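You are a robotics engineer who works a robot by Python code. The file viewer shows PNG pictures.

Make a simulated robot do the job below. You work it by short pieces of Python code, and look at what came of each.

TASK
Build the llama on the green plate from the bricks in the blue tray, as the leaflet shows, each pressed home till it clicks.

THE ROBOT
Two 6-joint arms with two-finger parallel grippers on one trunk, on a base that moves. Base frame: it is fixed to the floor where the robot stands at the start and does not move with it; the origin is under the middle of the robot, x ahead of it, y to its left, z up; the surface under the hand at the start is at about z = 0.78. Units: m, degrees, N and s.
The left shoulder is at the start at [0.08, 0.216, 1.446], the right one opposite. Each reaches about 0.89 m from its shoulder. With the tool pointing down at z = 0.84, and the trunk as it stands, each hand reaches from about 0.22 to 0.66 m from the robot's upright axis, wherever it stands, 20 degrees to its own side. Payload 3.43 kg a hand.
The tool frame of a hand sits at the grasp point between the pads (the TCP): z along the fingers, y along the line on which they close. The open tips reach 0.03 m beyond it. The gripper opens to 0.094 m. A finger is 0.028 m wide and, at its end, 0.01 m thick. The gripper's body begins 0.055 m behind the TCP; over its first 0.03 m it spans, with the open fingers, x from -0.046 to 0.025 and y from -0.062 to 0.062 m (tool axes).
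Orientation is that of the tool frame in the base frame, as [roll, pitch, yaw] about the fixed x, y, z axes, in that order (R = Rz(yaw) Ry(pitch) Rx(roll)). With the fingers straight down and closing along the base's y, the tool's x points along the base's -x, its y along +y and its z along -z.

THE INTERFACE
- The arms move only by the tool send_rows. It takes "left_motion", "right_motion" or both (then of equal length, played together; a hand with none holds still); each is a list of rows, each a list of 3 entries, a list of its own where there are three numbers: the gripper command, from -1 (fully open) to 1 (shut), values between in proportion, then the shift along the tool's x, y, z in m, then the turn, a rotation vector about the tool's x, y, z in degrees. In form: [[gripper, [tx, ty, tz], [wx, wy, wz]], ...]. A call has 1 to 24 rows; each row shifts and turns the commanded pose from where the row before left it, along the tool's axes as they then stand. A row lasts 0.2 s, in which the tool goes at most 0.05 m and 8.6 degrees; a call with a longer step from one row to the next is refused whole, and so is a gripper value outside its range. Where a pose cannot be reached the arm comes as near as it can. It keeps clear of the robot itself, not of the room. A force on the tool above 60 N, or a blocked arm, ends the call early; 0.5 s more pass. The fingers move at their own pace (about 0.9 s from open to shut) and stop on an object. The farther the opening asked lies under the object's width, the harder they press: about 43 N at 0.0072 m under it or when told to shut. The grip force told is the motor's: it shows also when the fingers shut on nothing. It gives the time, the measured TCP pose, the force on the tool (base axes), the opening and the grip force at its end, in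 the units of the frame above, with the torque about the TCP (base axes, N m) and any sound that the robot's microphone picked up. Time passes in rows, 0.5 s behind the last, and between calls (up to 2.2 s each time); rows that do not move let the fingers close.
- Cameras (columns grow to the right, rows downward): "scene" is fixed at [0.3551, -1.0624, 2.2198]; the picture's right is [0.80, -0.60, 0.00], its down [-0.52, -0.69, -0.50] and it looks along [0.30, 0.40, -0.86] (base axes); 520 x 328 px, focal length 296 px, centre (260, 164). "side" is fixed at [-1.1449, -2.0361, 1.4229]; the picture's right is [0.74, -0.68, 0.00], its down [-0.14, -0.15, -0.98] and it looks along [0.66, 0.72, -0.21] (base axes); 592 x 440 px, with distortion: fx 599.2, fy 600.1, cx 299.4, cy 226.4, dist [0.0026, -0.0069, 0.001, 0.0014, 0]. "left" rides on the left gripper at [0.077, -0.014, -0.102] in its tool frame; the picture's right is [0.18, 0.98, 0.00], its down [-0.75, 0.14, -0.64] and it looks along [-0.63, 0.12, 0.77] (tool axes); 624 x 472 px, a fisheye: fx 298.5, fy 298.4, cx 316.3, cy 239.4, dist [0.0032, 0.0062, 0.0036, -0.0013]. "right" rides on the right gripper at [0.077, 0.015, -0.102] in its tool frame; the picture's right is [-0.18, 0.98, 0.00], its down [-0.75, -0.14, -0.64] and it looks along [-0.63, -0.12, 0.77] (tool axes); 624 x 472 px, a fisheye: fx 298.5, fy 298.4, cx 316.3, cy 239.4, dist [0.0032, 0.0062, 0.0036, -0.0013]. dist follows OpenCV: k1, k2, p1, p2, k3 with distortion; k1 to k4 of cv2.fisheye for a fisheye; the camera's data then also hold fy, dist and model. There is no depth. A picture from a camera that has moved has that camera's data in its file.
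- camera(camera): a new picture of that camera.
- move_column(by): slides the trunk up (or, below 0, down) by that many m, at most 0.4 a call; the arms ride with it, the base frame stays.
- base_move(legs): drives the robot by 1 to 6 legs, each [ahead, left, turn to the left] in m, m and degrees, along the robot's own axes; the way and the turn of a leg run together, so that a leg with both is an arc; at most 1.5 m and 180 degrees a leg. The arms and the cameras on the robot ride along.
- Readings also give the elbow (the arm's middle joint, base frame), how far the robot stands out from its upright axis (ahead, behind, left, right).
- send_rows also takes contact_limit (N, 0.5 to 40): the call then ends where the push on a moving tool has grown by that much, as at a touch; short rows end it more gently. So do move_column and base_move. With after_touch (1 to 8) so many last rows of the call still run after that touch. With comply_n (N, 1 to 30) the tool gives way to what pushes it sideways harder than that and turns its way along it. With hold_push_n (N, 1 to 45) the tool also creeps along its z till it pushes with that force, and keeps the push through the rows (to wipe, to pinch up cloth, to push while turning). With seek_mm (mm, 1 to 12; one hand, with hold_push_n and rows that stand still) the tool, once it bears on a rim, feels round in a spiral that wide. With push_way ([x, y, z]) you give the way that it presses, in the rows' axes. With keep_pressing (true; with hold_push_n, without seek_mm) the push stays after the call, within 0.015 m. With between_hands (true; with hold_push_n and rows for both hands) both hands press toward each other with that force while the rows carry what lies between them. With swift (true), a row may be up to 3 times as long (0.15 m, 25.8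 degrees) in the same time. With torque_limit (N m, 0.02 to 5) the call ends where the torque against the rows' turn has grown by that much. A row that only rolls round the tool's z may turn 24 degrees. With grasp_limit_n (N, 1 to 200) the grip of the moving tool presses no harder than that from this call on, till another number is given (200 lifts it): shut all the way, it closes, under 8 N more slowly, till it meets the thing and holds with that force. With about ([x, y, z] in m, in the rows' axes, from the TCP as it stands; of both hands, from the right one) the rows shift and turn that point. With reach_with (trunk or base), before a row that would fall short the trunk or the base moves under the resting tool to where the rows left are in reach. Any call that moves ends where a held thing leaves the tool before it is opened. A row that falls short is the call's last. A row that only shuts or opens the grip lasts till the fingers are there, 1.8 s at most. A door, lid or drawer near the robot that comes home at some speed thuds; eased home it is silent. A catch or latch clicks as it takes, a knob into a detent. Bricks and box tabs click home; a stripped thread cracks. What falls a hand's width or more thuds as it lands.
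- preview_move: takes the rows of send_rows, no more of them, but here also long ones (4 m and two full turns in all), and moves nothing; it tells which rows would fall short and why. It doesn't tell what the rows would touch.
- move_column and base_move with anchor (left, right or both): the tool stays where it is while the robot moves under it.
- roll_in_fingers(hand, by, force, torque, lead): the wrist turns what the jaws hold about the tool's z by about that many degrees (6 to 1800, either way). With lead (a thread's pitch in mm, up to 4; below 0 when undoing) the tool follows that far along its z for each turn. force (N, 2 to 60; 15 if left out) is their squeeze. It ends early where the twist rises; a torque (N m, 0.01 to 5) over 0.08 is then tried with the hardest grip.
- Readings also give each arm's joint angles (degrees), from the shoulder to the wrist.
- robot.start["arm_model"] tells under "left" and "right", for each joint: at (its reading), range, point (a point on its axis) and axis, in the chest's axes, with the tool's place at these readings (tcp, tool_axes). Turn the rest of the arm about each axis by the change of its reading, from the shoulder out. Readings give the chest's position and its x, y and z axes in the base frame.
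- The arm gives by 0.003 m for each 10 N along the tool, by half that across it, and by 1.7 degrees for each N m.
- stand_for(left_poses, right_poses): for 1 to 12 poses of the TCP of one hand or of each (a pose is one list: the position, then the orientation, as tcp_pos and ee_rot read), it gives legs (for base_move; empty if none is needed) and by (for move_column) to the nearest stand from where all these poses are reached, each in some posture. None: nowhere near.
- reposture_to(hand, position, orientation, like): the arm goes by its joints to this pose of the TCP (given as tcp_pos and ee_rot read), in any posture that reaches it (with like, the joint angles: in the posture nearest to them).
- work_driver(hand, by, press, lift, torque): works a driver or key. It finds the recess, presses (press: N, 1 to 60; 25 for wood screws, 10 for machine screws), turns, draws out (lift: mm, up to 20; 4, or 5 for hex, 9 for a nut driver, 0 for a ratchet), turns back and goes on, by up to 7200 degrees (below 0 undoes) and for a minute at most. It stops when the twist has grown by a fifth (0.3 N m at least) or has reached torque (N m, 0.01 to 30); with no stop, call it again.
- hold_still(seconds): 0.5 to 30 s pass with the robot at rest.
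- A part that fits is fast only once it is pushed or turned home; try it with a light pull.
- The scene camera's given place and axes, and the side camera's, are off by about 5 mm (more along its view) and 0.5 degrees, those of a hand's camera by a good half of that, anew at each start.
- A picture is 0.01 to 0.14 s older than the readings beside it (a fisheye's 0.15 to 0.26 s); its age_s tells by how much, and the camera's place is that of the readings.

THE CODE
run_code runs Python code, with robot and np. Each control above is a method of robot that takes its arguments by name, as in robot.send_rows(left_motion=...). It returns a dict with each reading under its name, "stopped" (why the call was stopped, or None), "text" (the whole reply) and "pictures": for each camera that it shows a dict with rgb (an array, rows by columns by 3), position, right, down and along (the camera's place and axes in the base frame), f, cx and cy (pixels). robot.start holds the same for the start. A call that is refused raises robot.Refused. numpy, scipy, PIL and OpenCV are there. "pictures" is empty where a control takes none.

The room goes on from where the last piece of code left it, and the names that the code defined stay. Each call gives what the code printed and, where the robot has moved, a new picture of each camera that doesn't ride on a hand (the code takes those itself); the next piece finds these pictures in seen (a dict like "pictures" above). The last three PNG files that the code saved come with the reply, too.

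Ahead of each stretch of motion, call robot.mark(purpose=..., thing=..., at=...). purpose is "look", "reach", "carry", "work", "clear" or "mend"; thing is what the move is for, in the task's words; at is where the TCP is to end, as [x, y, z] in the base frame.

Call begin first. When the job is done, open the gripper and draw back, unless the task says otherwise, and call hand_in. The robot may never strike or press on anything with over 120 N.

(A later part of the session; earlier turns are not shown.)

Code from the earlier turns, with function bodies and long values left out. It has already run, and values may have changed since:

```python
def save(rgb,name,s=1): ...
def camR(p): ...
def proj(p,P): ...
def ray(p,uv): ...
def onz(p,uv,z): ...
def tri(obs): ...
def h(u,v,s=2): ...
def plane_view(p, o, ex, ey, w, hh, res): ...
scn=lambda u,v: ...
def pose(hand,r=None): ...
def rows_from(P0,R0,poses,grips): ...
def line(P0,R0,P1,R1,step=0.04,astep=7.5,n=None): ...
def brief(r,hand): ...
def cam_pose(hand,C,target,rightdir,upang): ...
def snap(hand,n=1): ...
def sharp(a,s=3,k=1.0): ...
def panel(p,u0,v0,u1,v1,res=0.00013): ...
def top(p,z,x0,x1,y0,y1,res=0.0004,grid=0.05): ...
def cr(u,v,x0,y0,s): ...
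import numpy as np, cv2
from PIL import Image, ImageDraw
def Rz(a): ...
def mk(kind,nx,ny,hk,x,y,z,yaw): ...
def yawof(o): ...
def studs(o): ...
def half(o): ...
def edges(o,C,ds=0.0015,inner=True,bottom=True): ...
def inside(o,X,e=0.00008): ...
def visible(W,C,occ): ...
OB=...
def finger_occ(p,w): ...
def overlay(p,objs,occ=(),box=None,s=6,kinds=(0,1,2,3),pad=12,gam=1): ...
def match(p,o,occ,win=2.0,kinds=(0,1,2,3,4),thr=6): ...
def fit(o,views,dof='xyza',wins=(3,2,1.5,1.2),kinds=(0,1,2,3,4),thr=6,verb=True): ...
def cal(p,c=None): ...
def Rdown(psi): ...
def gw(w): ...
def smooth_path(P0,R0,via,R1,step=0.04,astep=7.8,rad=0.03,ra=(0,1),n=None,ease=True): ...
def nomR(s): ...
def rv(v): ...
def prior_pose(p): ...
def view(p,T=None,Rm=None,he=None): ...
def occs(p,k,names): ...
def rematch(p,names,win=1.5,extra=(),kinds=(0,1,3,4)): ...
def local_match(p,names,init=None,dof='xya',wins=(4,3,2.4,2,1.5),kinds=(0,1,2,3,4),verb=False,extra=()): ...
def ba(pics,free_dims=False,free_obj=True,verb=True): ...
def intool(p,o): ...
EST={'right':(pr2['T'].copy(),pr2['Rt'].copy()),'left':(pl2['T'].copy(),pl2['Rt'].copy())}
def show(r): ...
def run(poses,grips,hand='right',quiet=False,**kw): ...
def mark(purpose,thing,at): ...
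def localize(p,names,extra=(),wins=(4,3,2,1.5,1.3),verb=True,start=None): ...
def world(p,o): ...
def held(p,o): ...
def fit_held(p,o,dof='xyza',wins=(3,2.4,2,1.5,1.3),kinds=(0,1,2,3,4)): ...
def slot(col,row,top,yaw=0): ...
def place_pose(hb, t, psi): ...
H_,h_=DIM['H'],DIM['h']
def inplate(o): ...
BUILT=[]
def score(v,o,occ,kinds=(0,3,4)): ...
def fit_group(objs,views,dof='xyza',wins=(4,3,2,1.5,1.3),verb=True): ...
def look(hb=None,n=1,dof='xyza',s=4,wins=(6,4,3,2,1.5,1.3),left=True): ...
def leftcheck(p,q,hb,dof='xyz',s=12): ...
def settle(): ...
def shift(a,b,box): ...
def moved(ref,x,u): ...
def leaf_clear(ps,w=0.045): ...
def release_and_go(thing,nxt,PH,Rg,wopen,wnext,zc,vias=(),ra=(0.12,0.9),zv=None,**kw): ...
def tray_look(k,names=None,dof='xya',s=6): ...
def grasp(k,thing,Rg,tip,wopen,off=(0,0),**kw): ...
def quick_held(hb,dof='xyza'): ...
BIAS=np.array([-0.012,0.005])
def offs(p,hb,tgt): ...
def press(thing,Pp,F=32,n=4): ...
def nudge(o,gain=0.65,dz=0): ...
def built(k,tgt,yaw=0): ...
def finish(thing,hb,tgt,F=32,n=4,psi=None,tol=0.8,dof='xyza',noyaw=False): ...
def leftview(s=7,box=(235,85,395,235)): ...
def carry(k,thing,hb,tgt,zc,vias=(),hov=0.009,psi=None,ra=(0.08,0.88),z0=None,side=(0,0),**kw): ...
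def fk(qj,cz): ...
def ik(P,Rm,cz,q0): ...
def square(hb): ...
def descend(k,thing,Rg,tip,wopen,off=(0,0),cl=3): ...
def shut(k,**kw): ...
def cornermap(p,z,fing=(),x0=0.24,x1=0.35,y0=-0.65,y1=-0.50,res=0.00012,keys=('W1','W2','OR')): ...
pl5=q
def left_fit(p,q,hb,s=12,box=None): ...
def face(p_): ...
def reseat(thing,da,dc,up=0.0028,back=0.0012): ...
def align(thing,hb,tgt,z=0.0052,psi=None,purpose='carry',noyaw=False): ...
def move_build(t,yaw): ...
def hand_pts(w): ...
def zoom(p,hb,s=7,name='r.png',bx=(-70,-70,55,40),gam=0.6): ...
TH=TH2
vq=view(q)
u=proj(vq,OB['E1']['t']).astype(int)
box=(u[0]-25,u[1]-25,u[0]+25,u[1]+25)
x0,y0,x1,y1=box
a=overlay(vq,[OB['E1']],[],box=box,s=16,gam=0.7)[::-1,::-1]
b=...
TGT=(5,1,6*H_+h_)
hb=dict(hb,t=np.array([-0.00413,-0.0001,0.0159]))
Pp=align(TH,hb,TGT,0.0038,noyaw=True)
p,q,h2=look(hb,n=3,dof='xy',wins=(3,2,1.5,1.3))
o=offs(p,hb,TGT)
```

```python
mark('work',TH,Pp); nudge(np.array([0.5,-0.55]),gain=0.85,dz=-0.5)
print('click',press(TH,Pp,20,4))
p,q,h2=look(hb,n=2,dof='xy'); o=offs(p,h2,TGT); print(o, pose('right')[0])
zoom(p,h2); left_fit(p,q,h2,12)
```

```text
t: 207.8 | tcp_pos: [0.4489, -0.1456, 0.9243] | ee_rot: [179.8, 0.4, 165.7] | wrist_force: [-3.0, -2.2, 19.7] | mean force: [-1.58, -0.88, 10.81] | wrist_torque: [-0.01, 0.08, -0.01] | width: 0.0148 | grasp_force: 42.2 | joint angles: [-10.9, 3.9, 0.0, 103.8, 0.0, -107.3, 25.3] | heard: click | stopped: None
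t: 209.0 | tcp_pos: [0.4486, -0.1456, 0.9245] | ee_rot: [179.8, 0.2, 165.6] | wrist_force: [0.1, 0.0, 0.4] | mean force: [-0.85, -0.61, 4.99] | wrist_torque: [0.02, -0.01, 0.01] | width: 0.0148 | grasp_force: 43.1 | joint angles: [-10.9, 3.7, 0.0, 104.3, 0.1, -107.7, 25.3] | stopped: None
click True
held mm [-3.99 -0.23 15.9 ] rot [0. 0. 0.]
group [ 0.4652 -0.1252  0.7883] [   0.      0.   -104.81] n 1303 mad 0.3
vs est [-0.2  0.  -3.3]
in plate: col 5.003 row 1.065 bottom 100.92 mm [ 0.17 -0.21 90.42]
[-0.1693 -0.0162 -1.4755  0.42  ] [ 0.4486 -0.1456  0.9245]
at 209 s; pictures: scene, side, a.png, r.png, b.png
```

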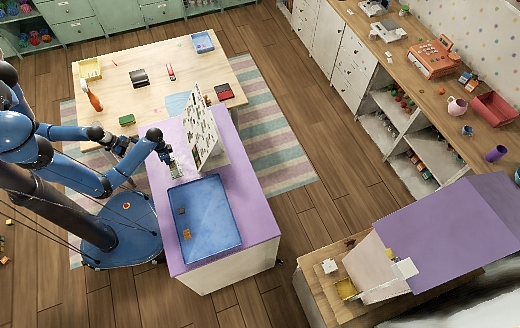

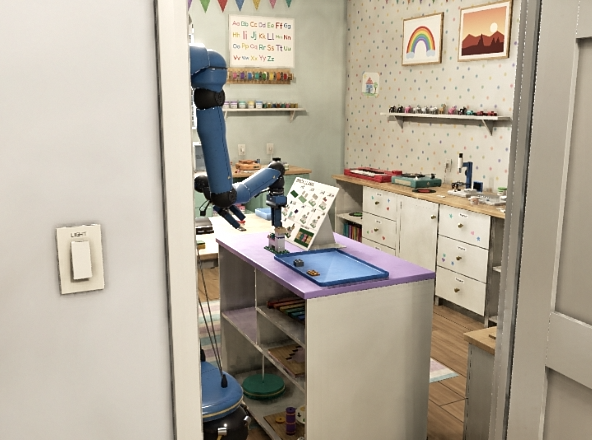

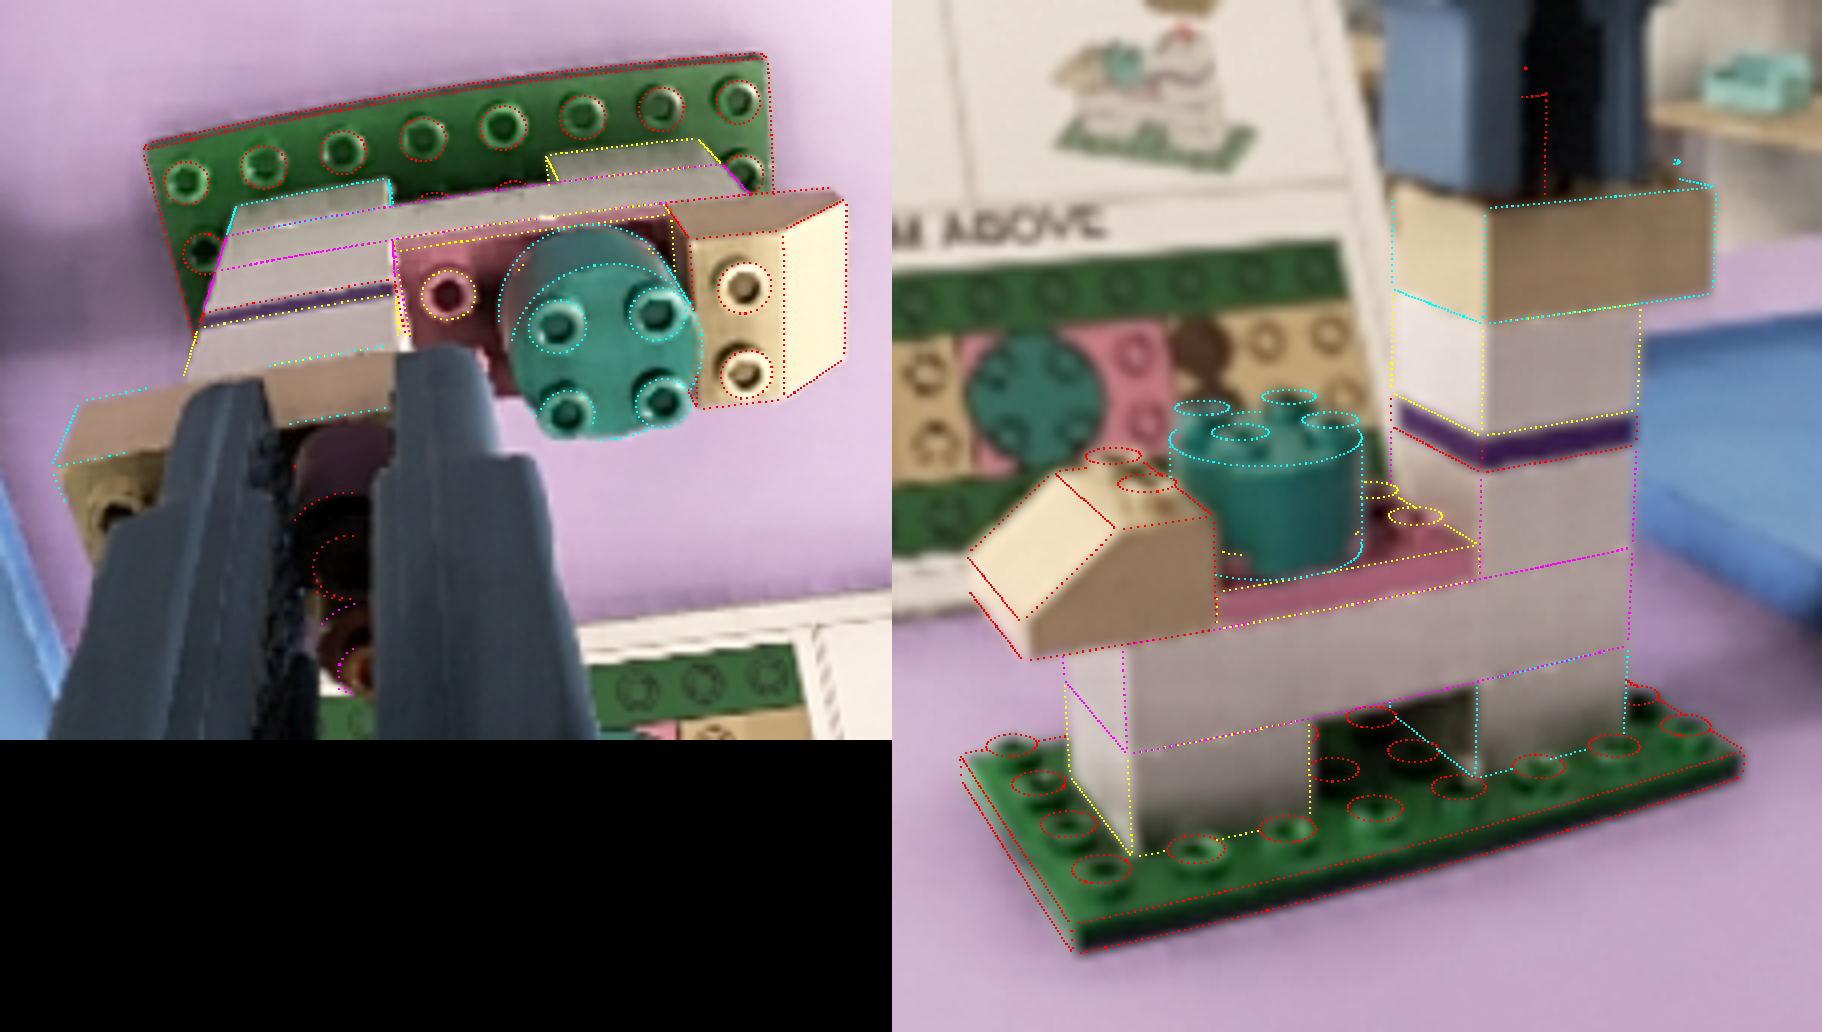

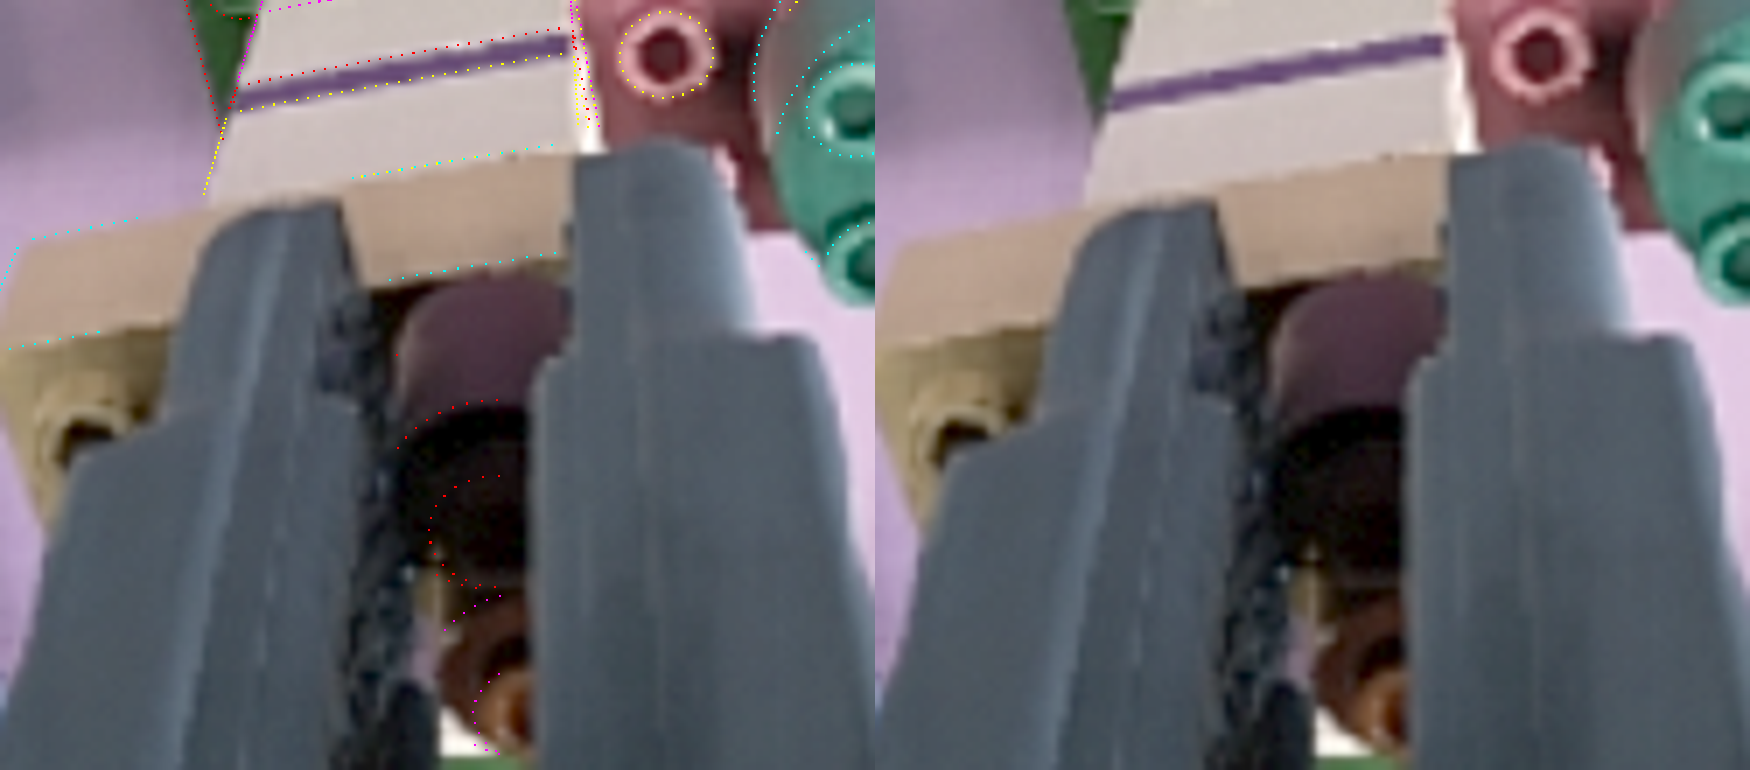

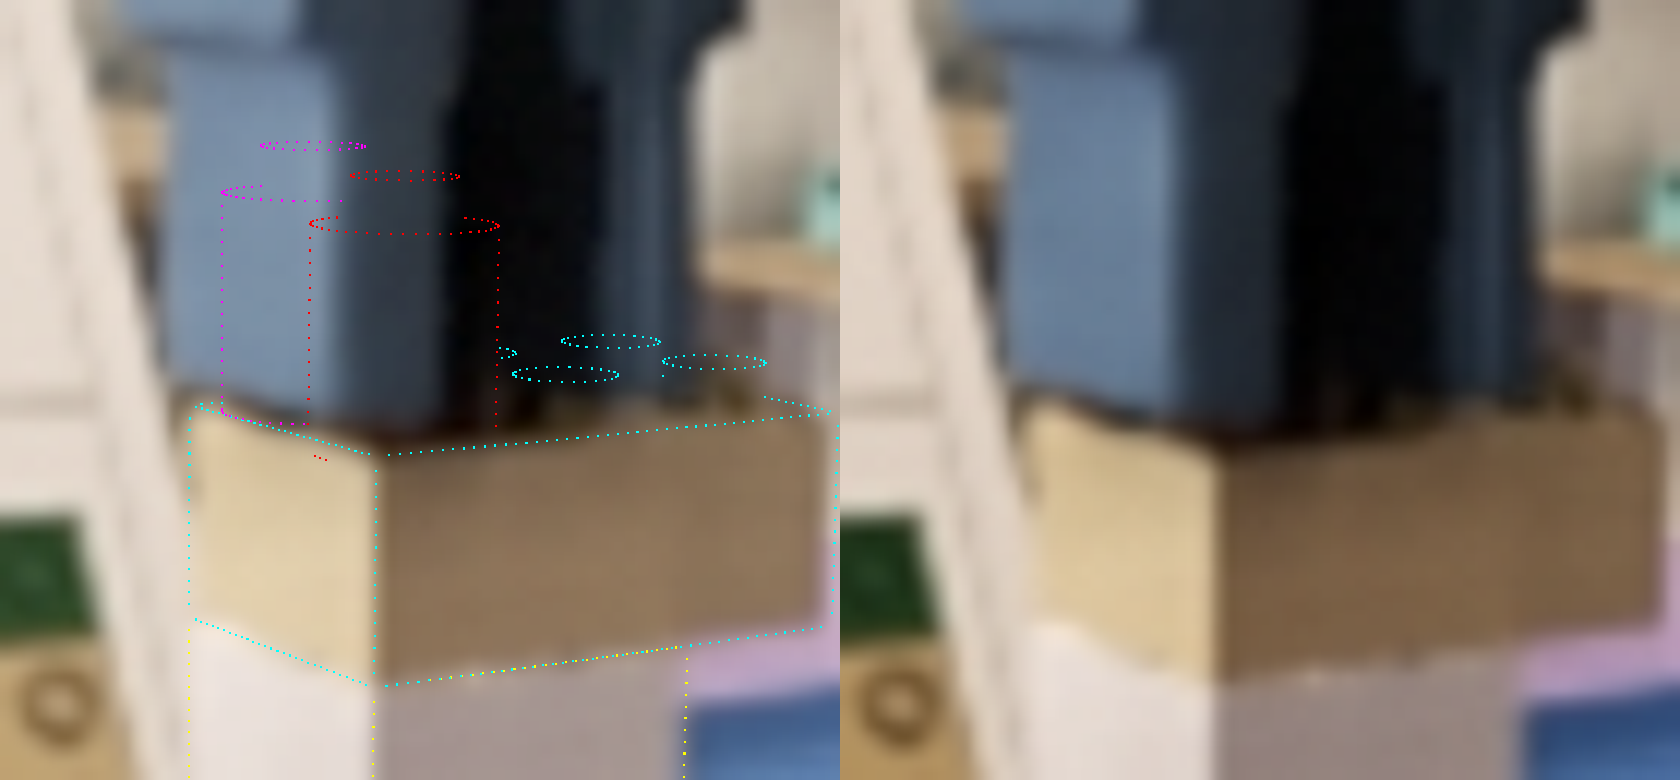

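```python
built('E1',TGT)
EST['right']=(EST['right'][0]+[0,0,0.002],EST['right'][1])
P0,R0=EST['right']; PE=np.array([0.395,-0.285,0.975]); RE=rv(np.array([0.3,1,0])/np.hypot(0.3,1)*-10)@R0
ps=smooth_path(P0,R0,[np.r_[P0[:2],0.972],PE],RE,rad=0.025,ra=(0.25,0.95))
print(np.array([(P-P0)*1e3 for P,_ in ps]).round(1),leaf_clear(ps),RE[:,2])
pv=robot.preview_move(right_motion=rows_from(P0,R0,ps,[0]*len(ps)))['text']; print(pv[:400])
ok=pv.startswith('every row') and all(np.linalg.norm((P-P0)[:2])<0.002 for P,_ in ps if P[2]-P0[2]<0.028)
if ok:
    mark('clear',TH,PE)
    run([(P0,R0)],gw(0.025),quiet=True)
    k=next(i for i,(P,_) in enumerate(ps) if P[2]>P0[2]+0.03)+1
    run(ps,[gw(0.025)]*k+[-1]*(len(ps)-k)); show(settle())
    q=leftview(6,(225,85,395,255)); pf=snap('right',3); save(pf['rgb'],'r.png',2)
```

```text
[[   0.     0.    12. ]
 [  -1.2   -3.1   39. ]
 [ -13.3  -34.7   49.5]
 [ -26.6  -69.5   50.3]
 [ -40.  -104.3   51. ]
 [ -49.4 -128.8   51.6]
 [ -53.4 -139.4   51.8]] 0.148 [ 0.1705 -0.048  -0.9842]
every row is in reach
t: 211.7 | tcp_pos: [0.3959, -0.2838, 0.9764] | ee_rot: [-179.7, 9.9, 165.9] | wrist_force: [0.4, 0.1, 0.0] | wrist_torque: [0.01, 0.02, 0.0] | width: 0.0938 | grasp_force: 0.2 | joint angles: [11.8, -7.3, 0.0, 125.5, -0.7, -108.3, 2.1] | stopped: None
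t: 212.2 | tcp_pos: [0.3958, -0.284, 0.9762] | ee_rot: [-179.5, 9.7, 166.0] | wrist_force: [-0.8, 0.0, 0.4] | mean force: [-0.18, 0.16, 0.37] | wrist_torque: [-0.02, 0.01, -0.01] | width: 0.0938 | grasp_force: 0.1 | joint angles: [11.8, -7.3, 0.0, 125.4, -0.8, -108.3, 2.1] | stopped: None
at 212 s; pictures: scene, side, l.png, r.png
```

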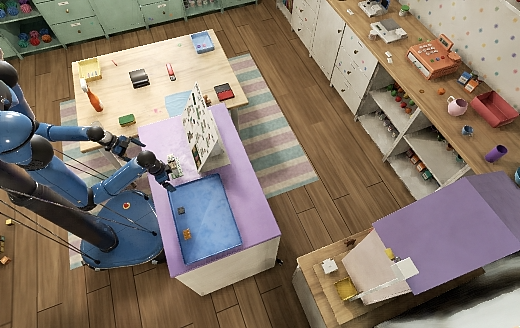

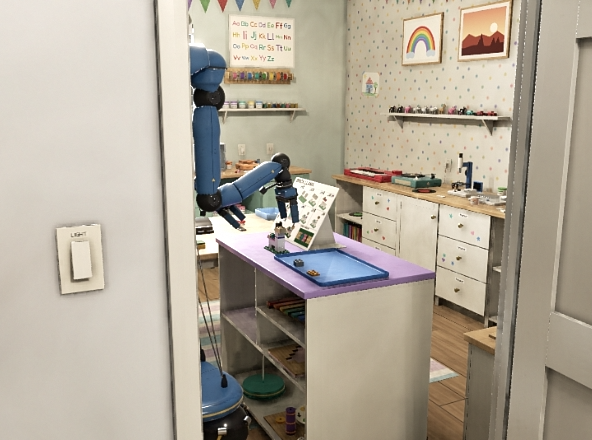

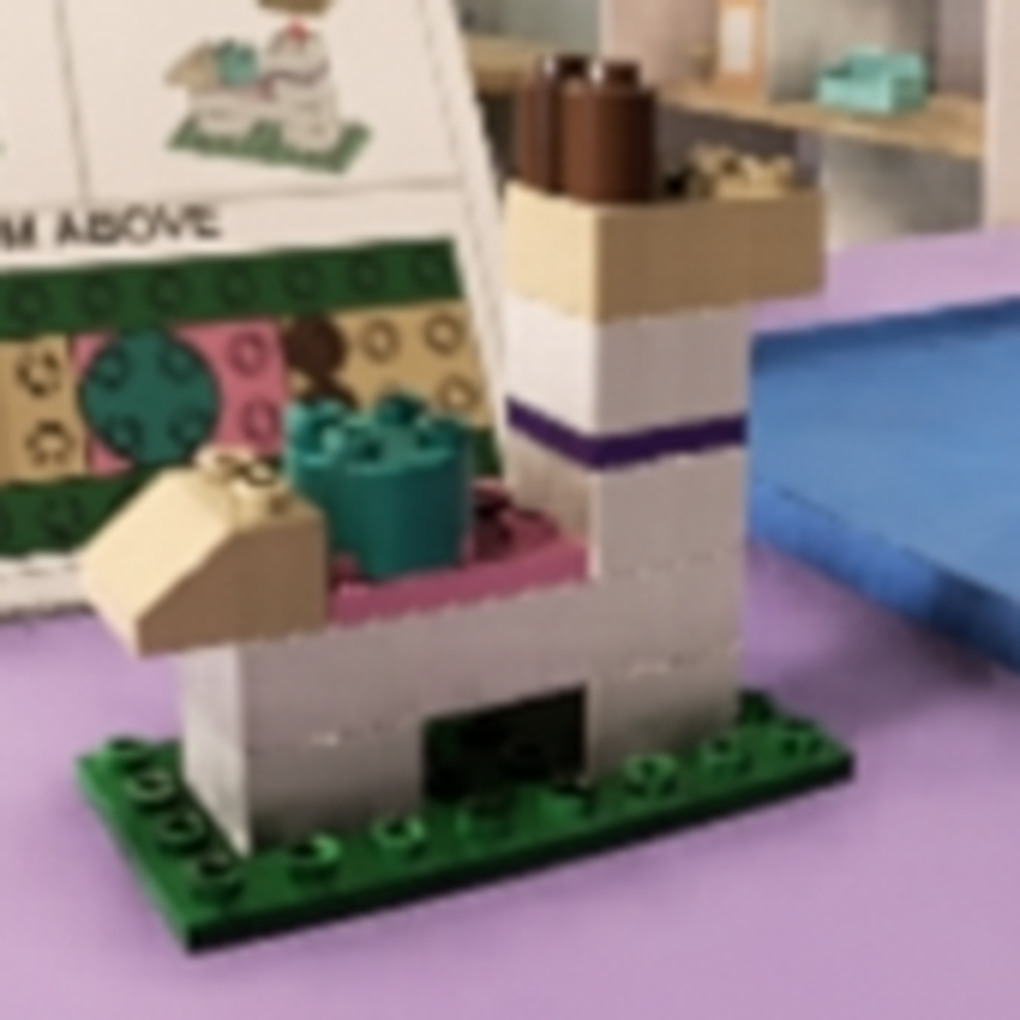

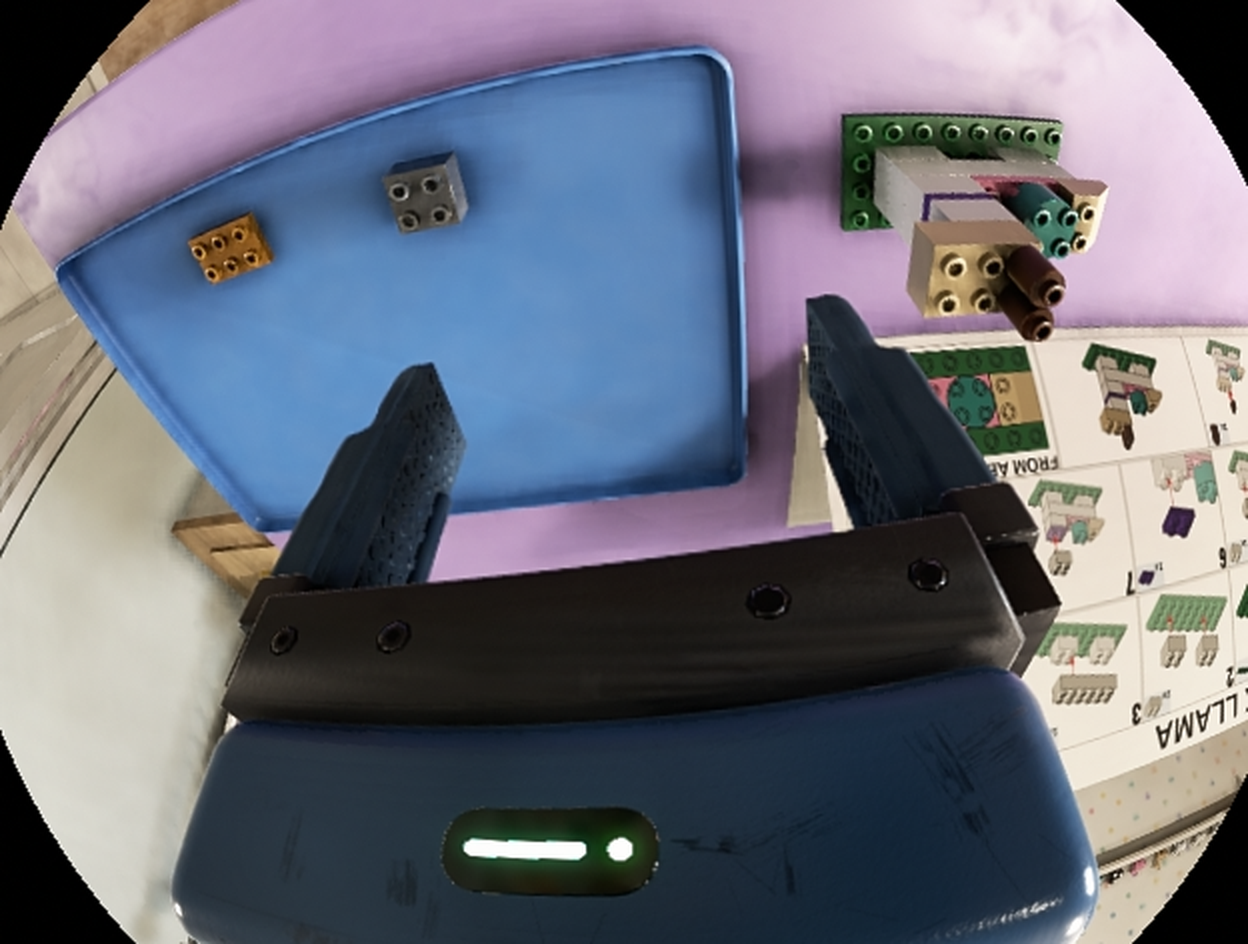

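```python
q=snap('left',4); q['w']=0.094; q['T'],q['Rt']=pl5['T'],pl5['Rt']
objs=fit_group([OB[k] for k in ['G']+BUILT],[(view(q),[])],'xyza',verb=True)
save(overlay(view(q),objs,[],box=(240,85,395,260),s=7,gam=0.8)[::-1,::-1],'a.png')
save(q['rgb'][120:400,270:560][::-1,::-1],'l.png',5)
save(pf['rgb'][45:245,405:624][::-1,::-1],'r.png',6)
```

```text
group [ 0.4651 -0.1249  0.7851] [   0.      0.   -104.62] n 1805 mad 0.29
at 212 s; pictures: a.png, l.png, r.png
```

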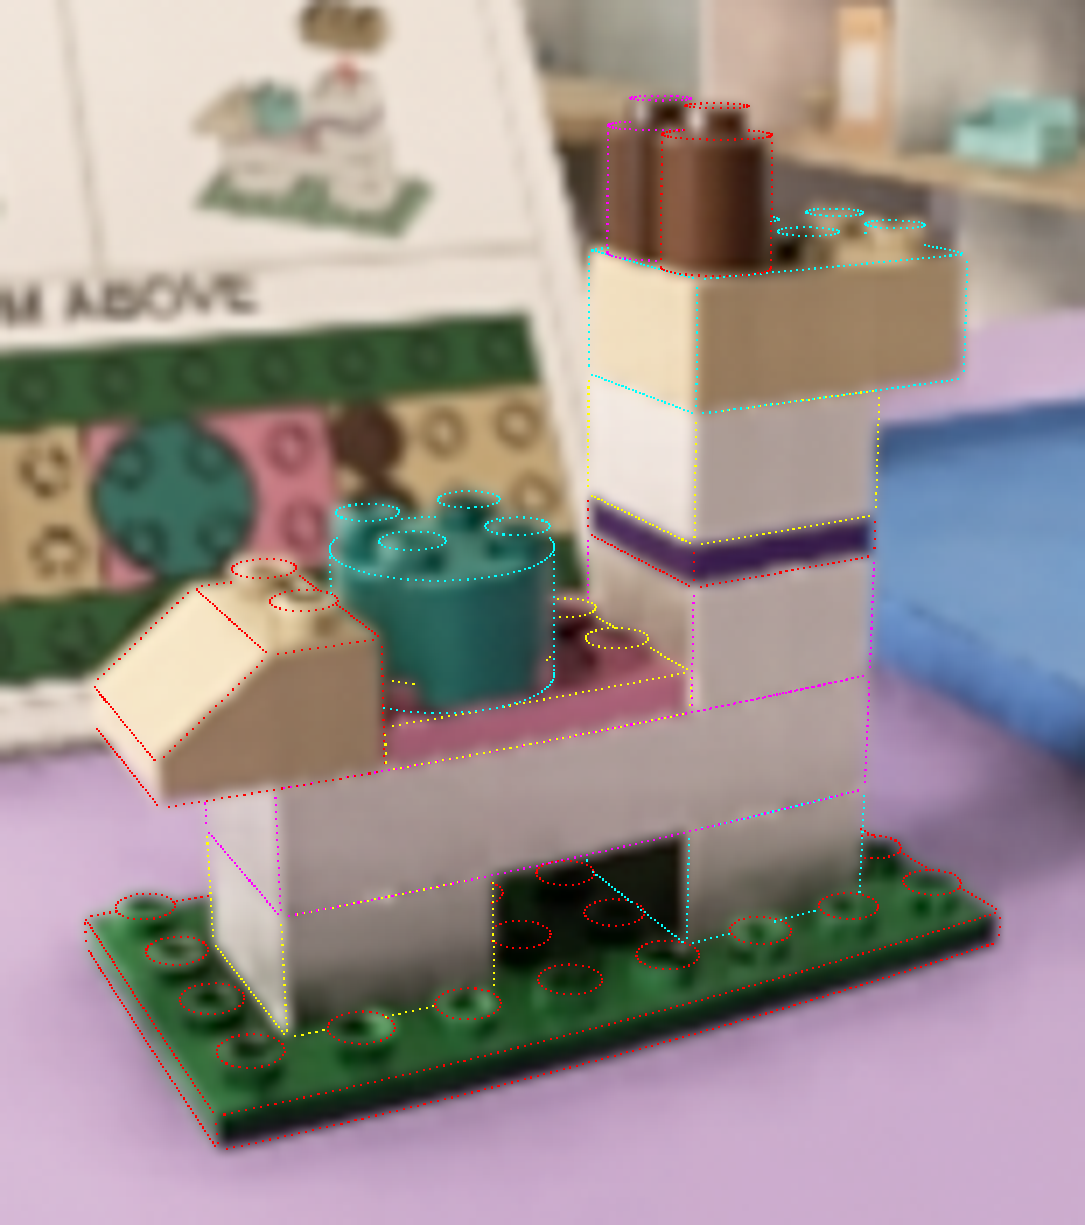

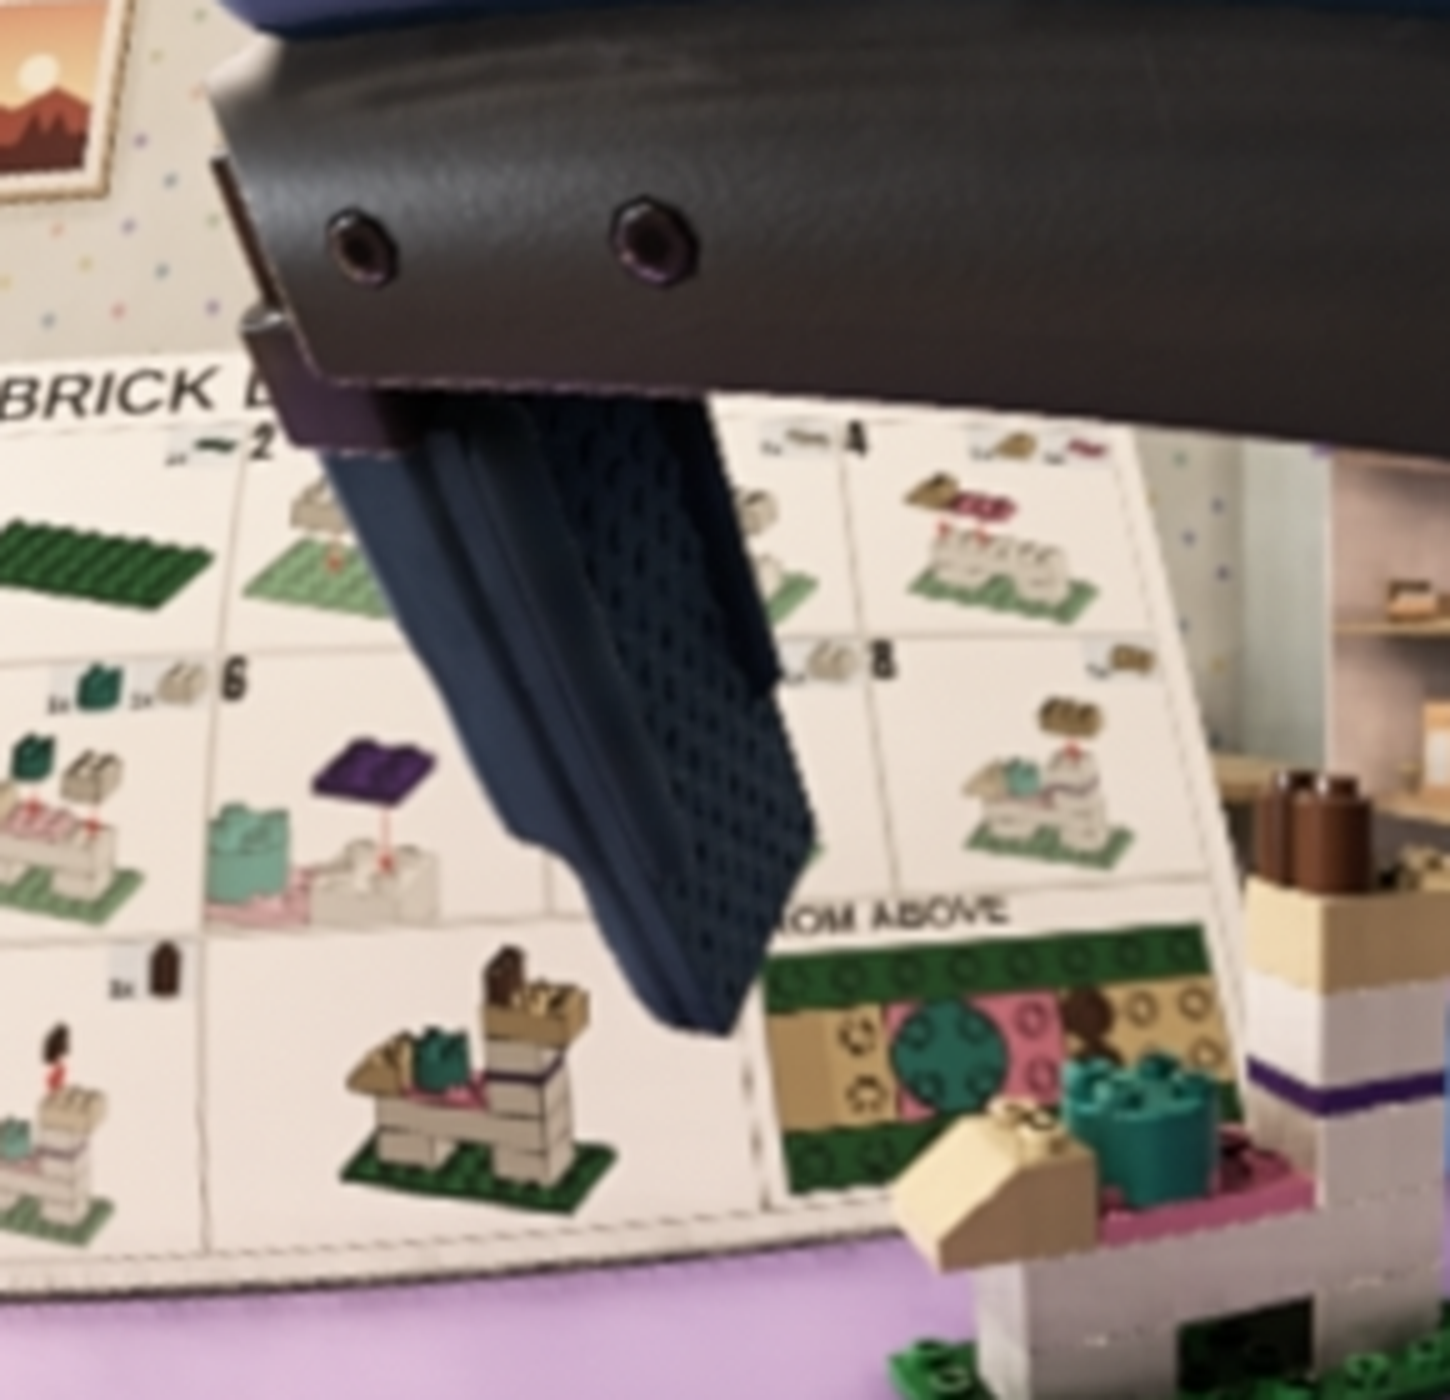

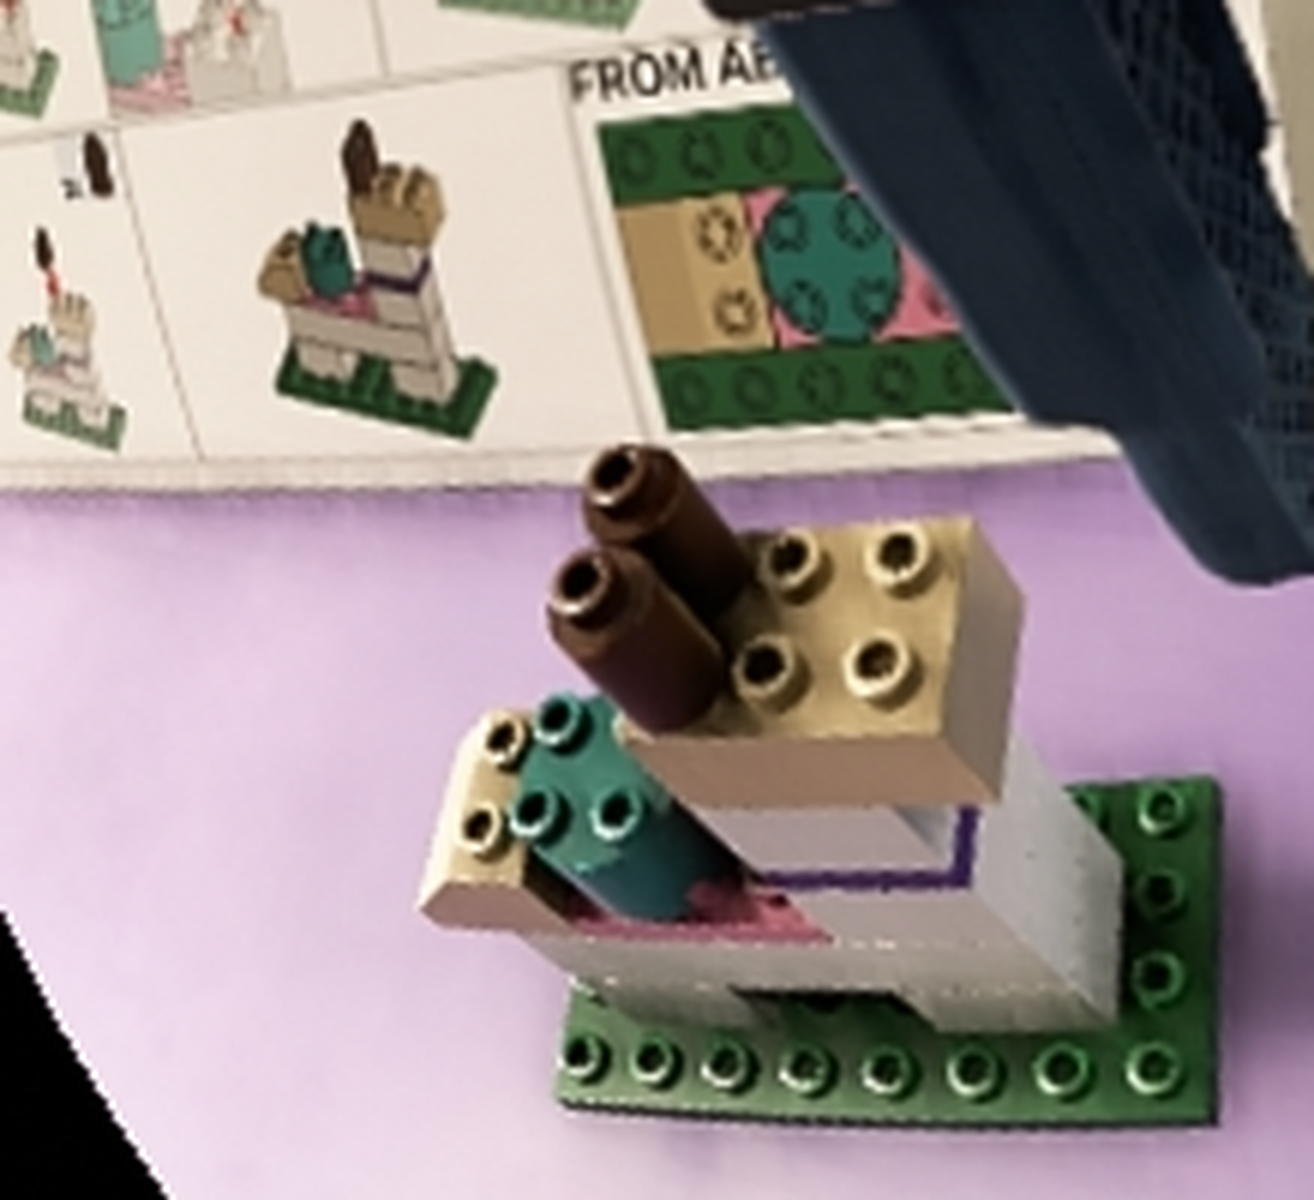

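Request:
hand_in()

```text
Handed in.
```

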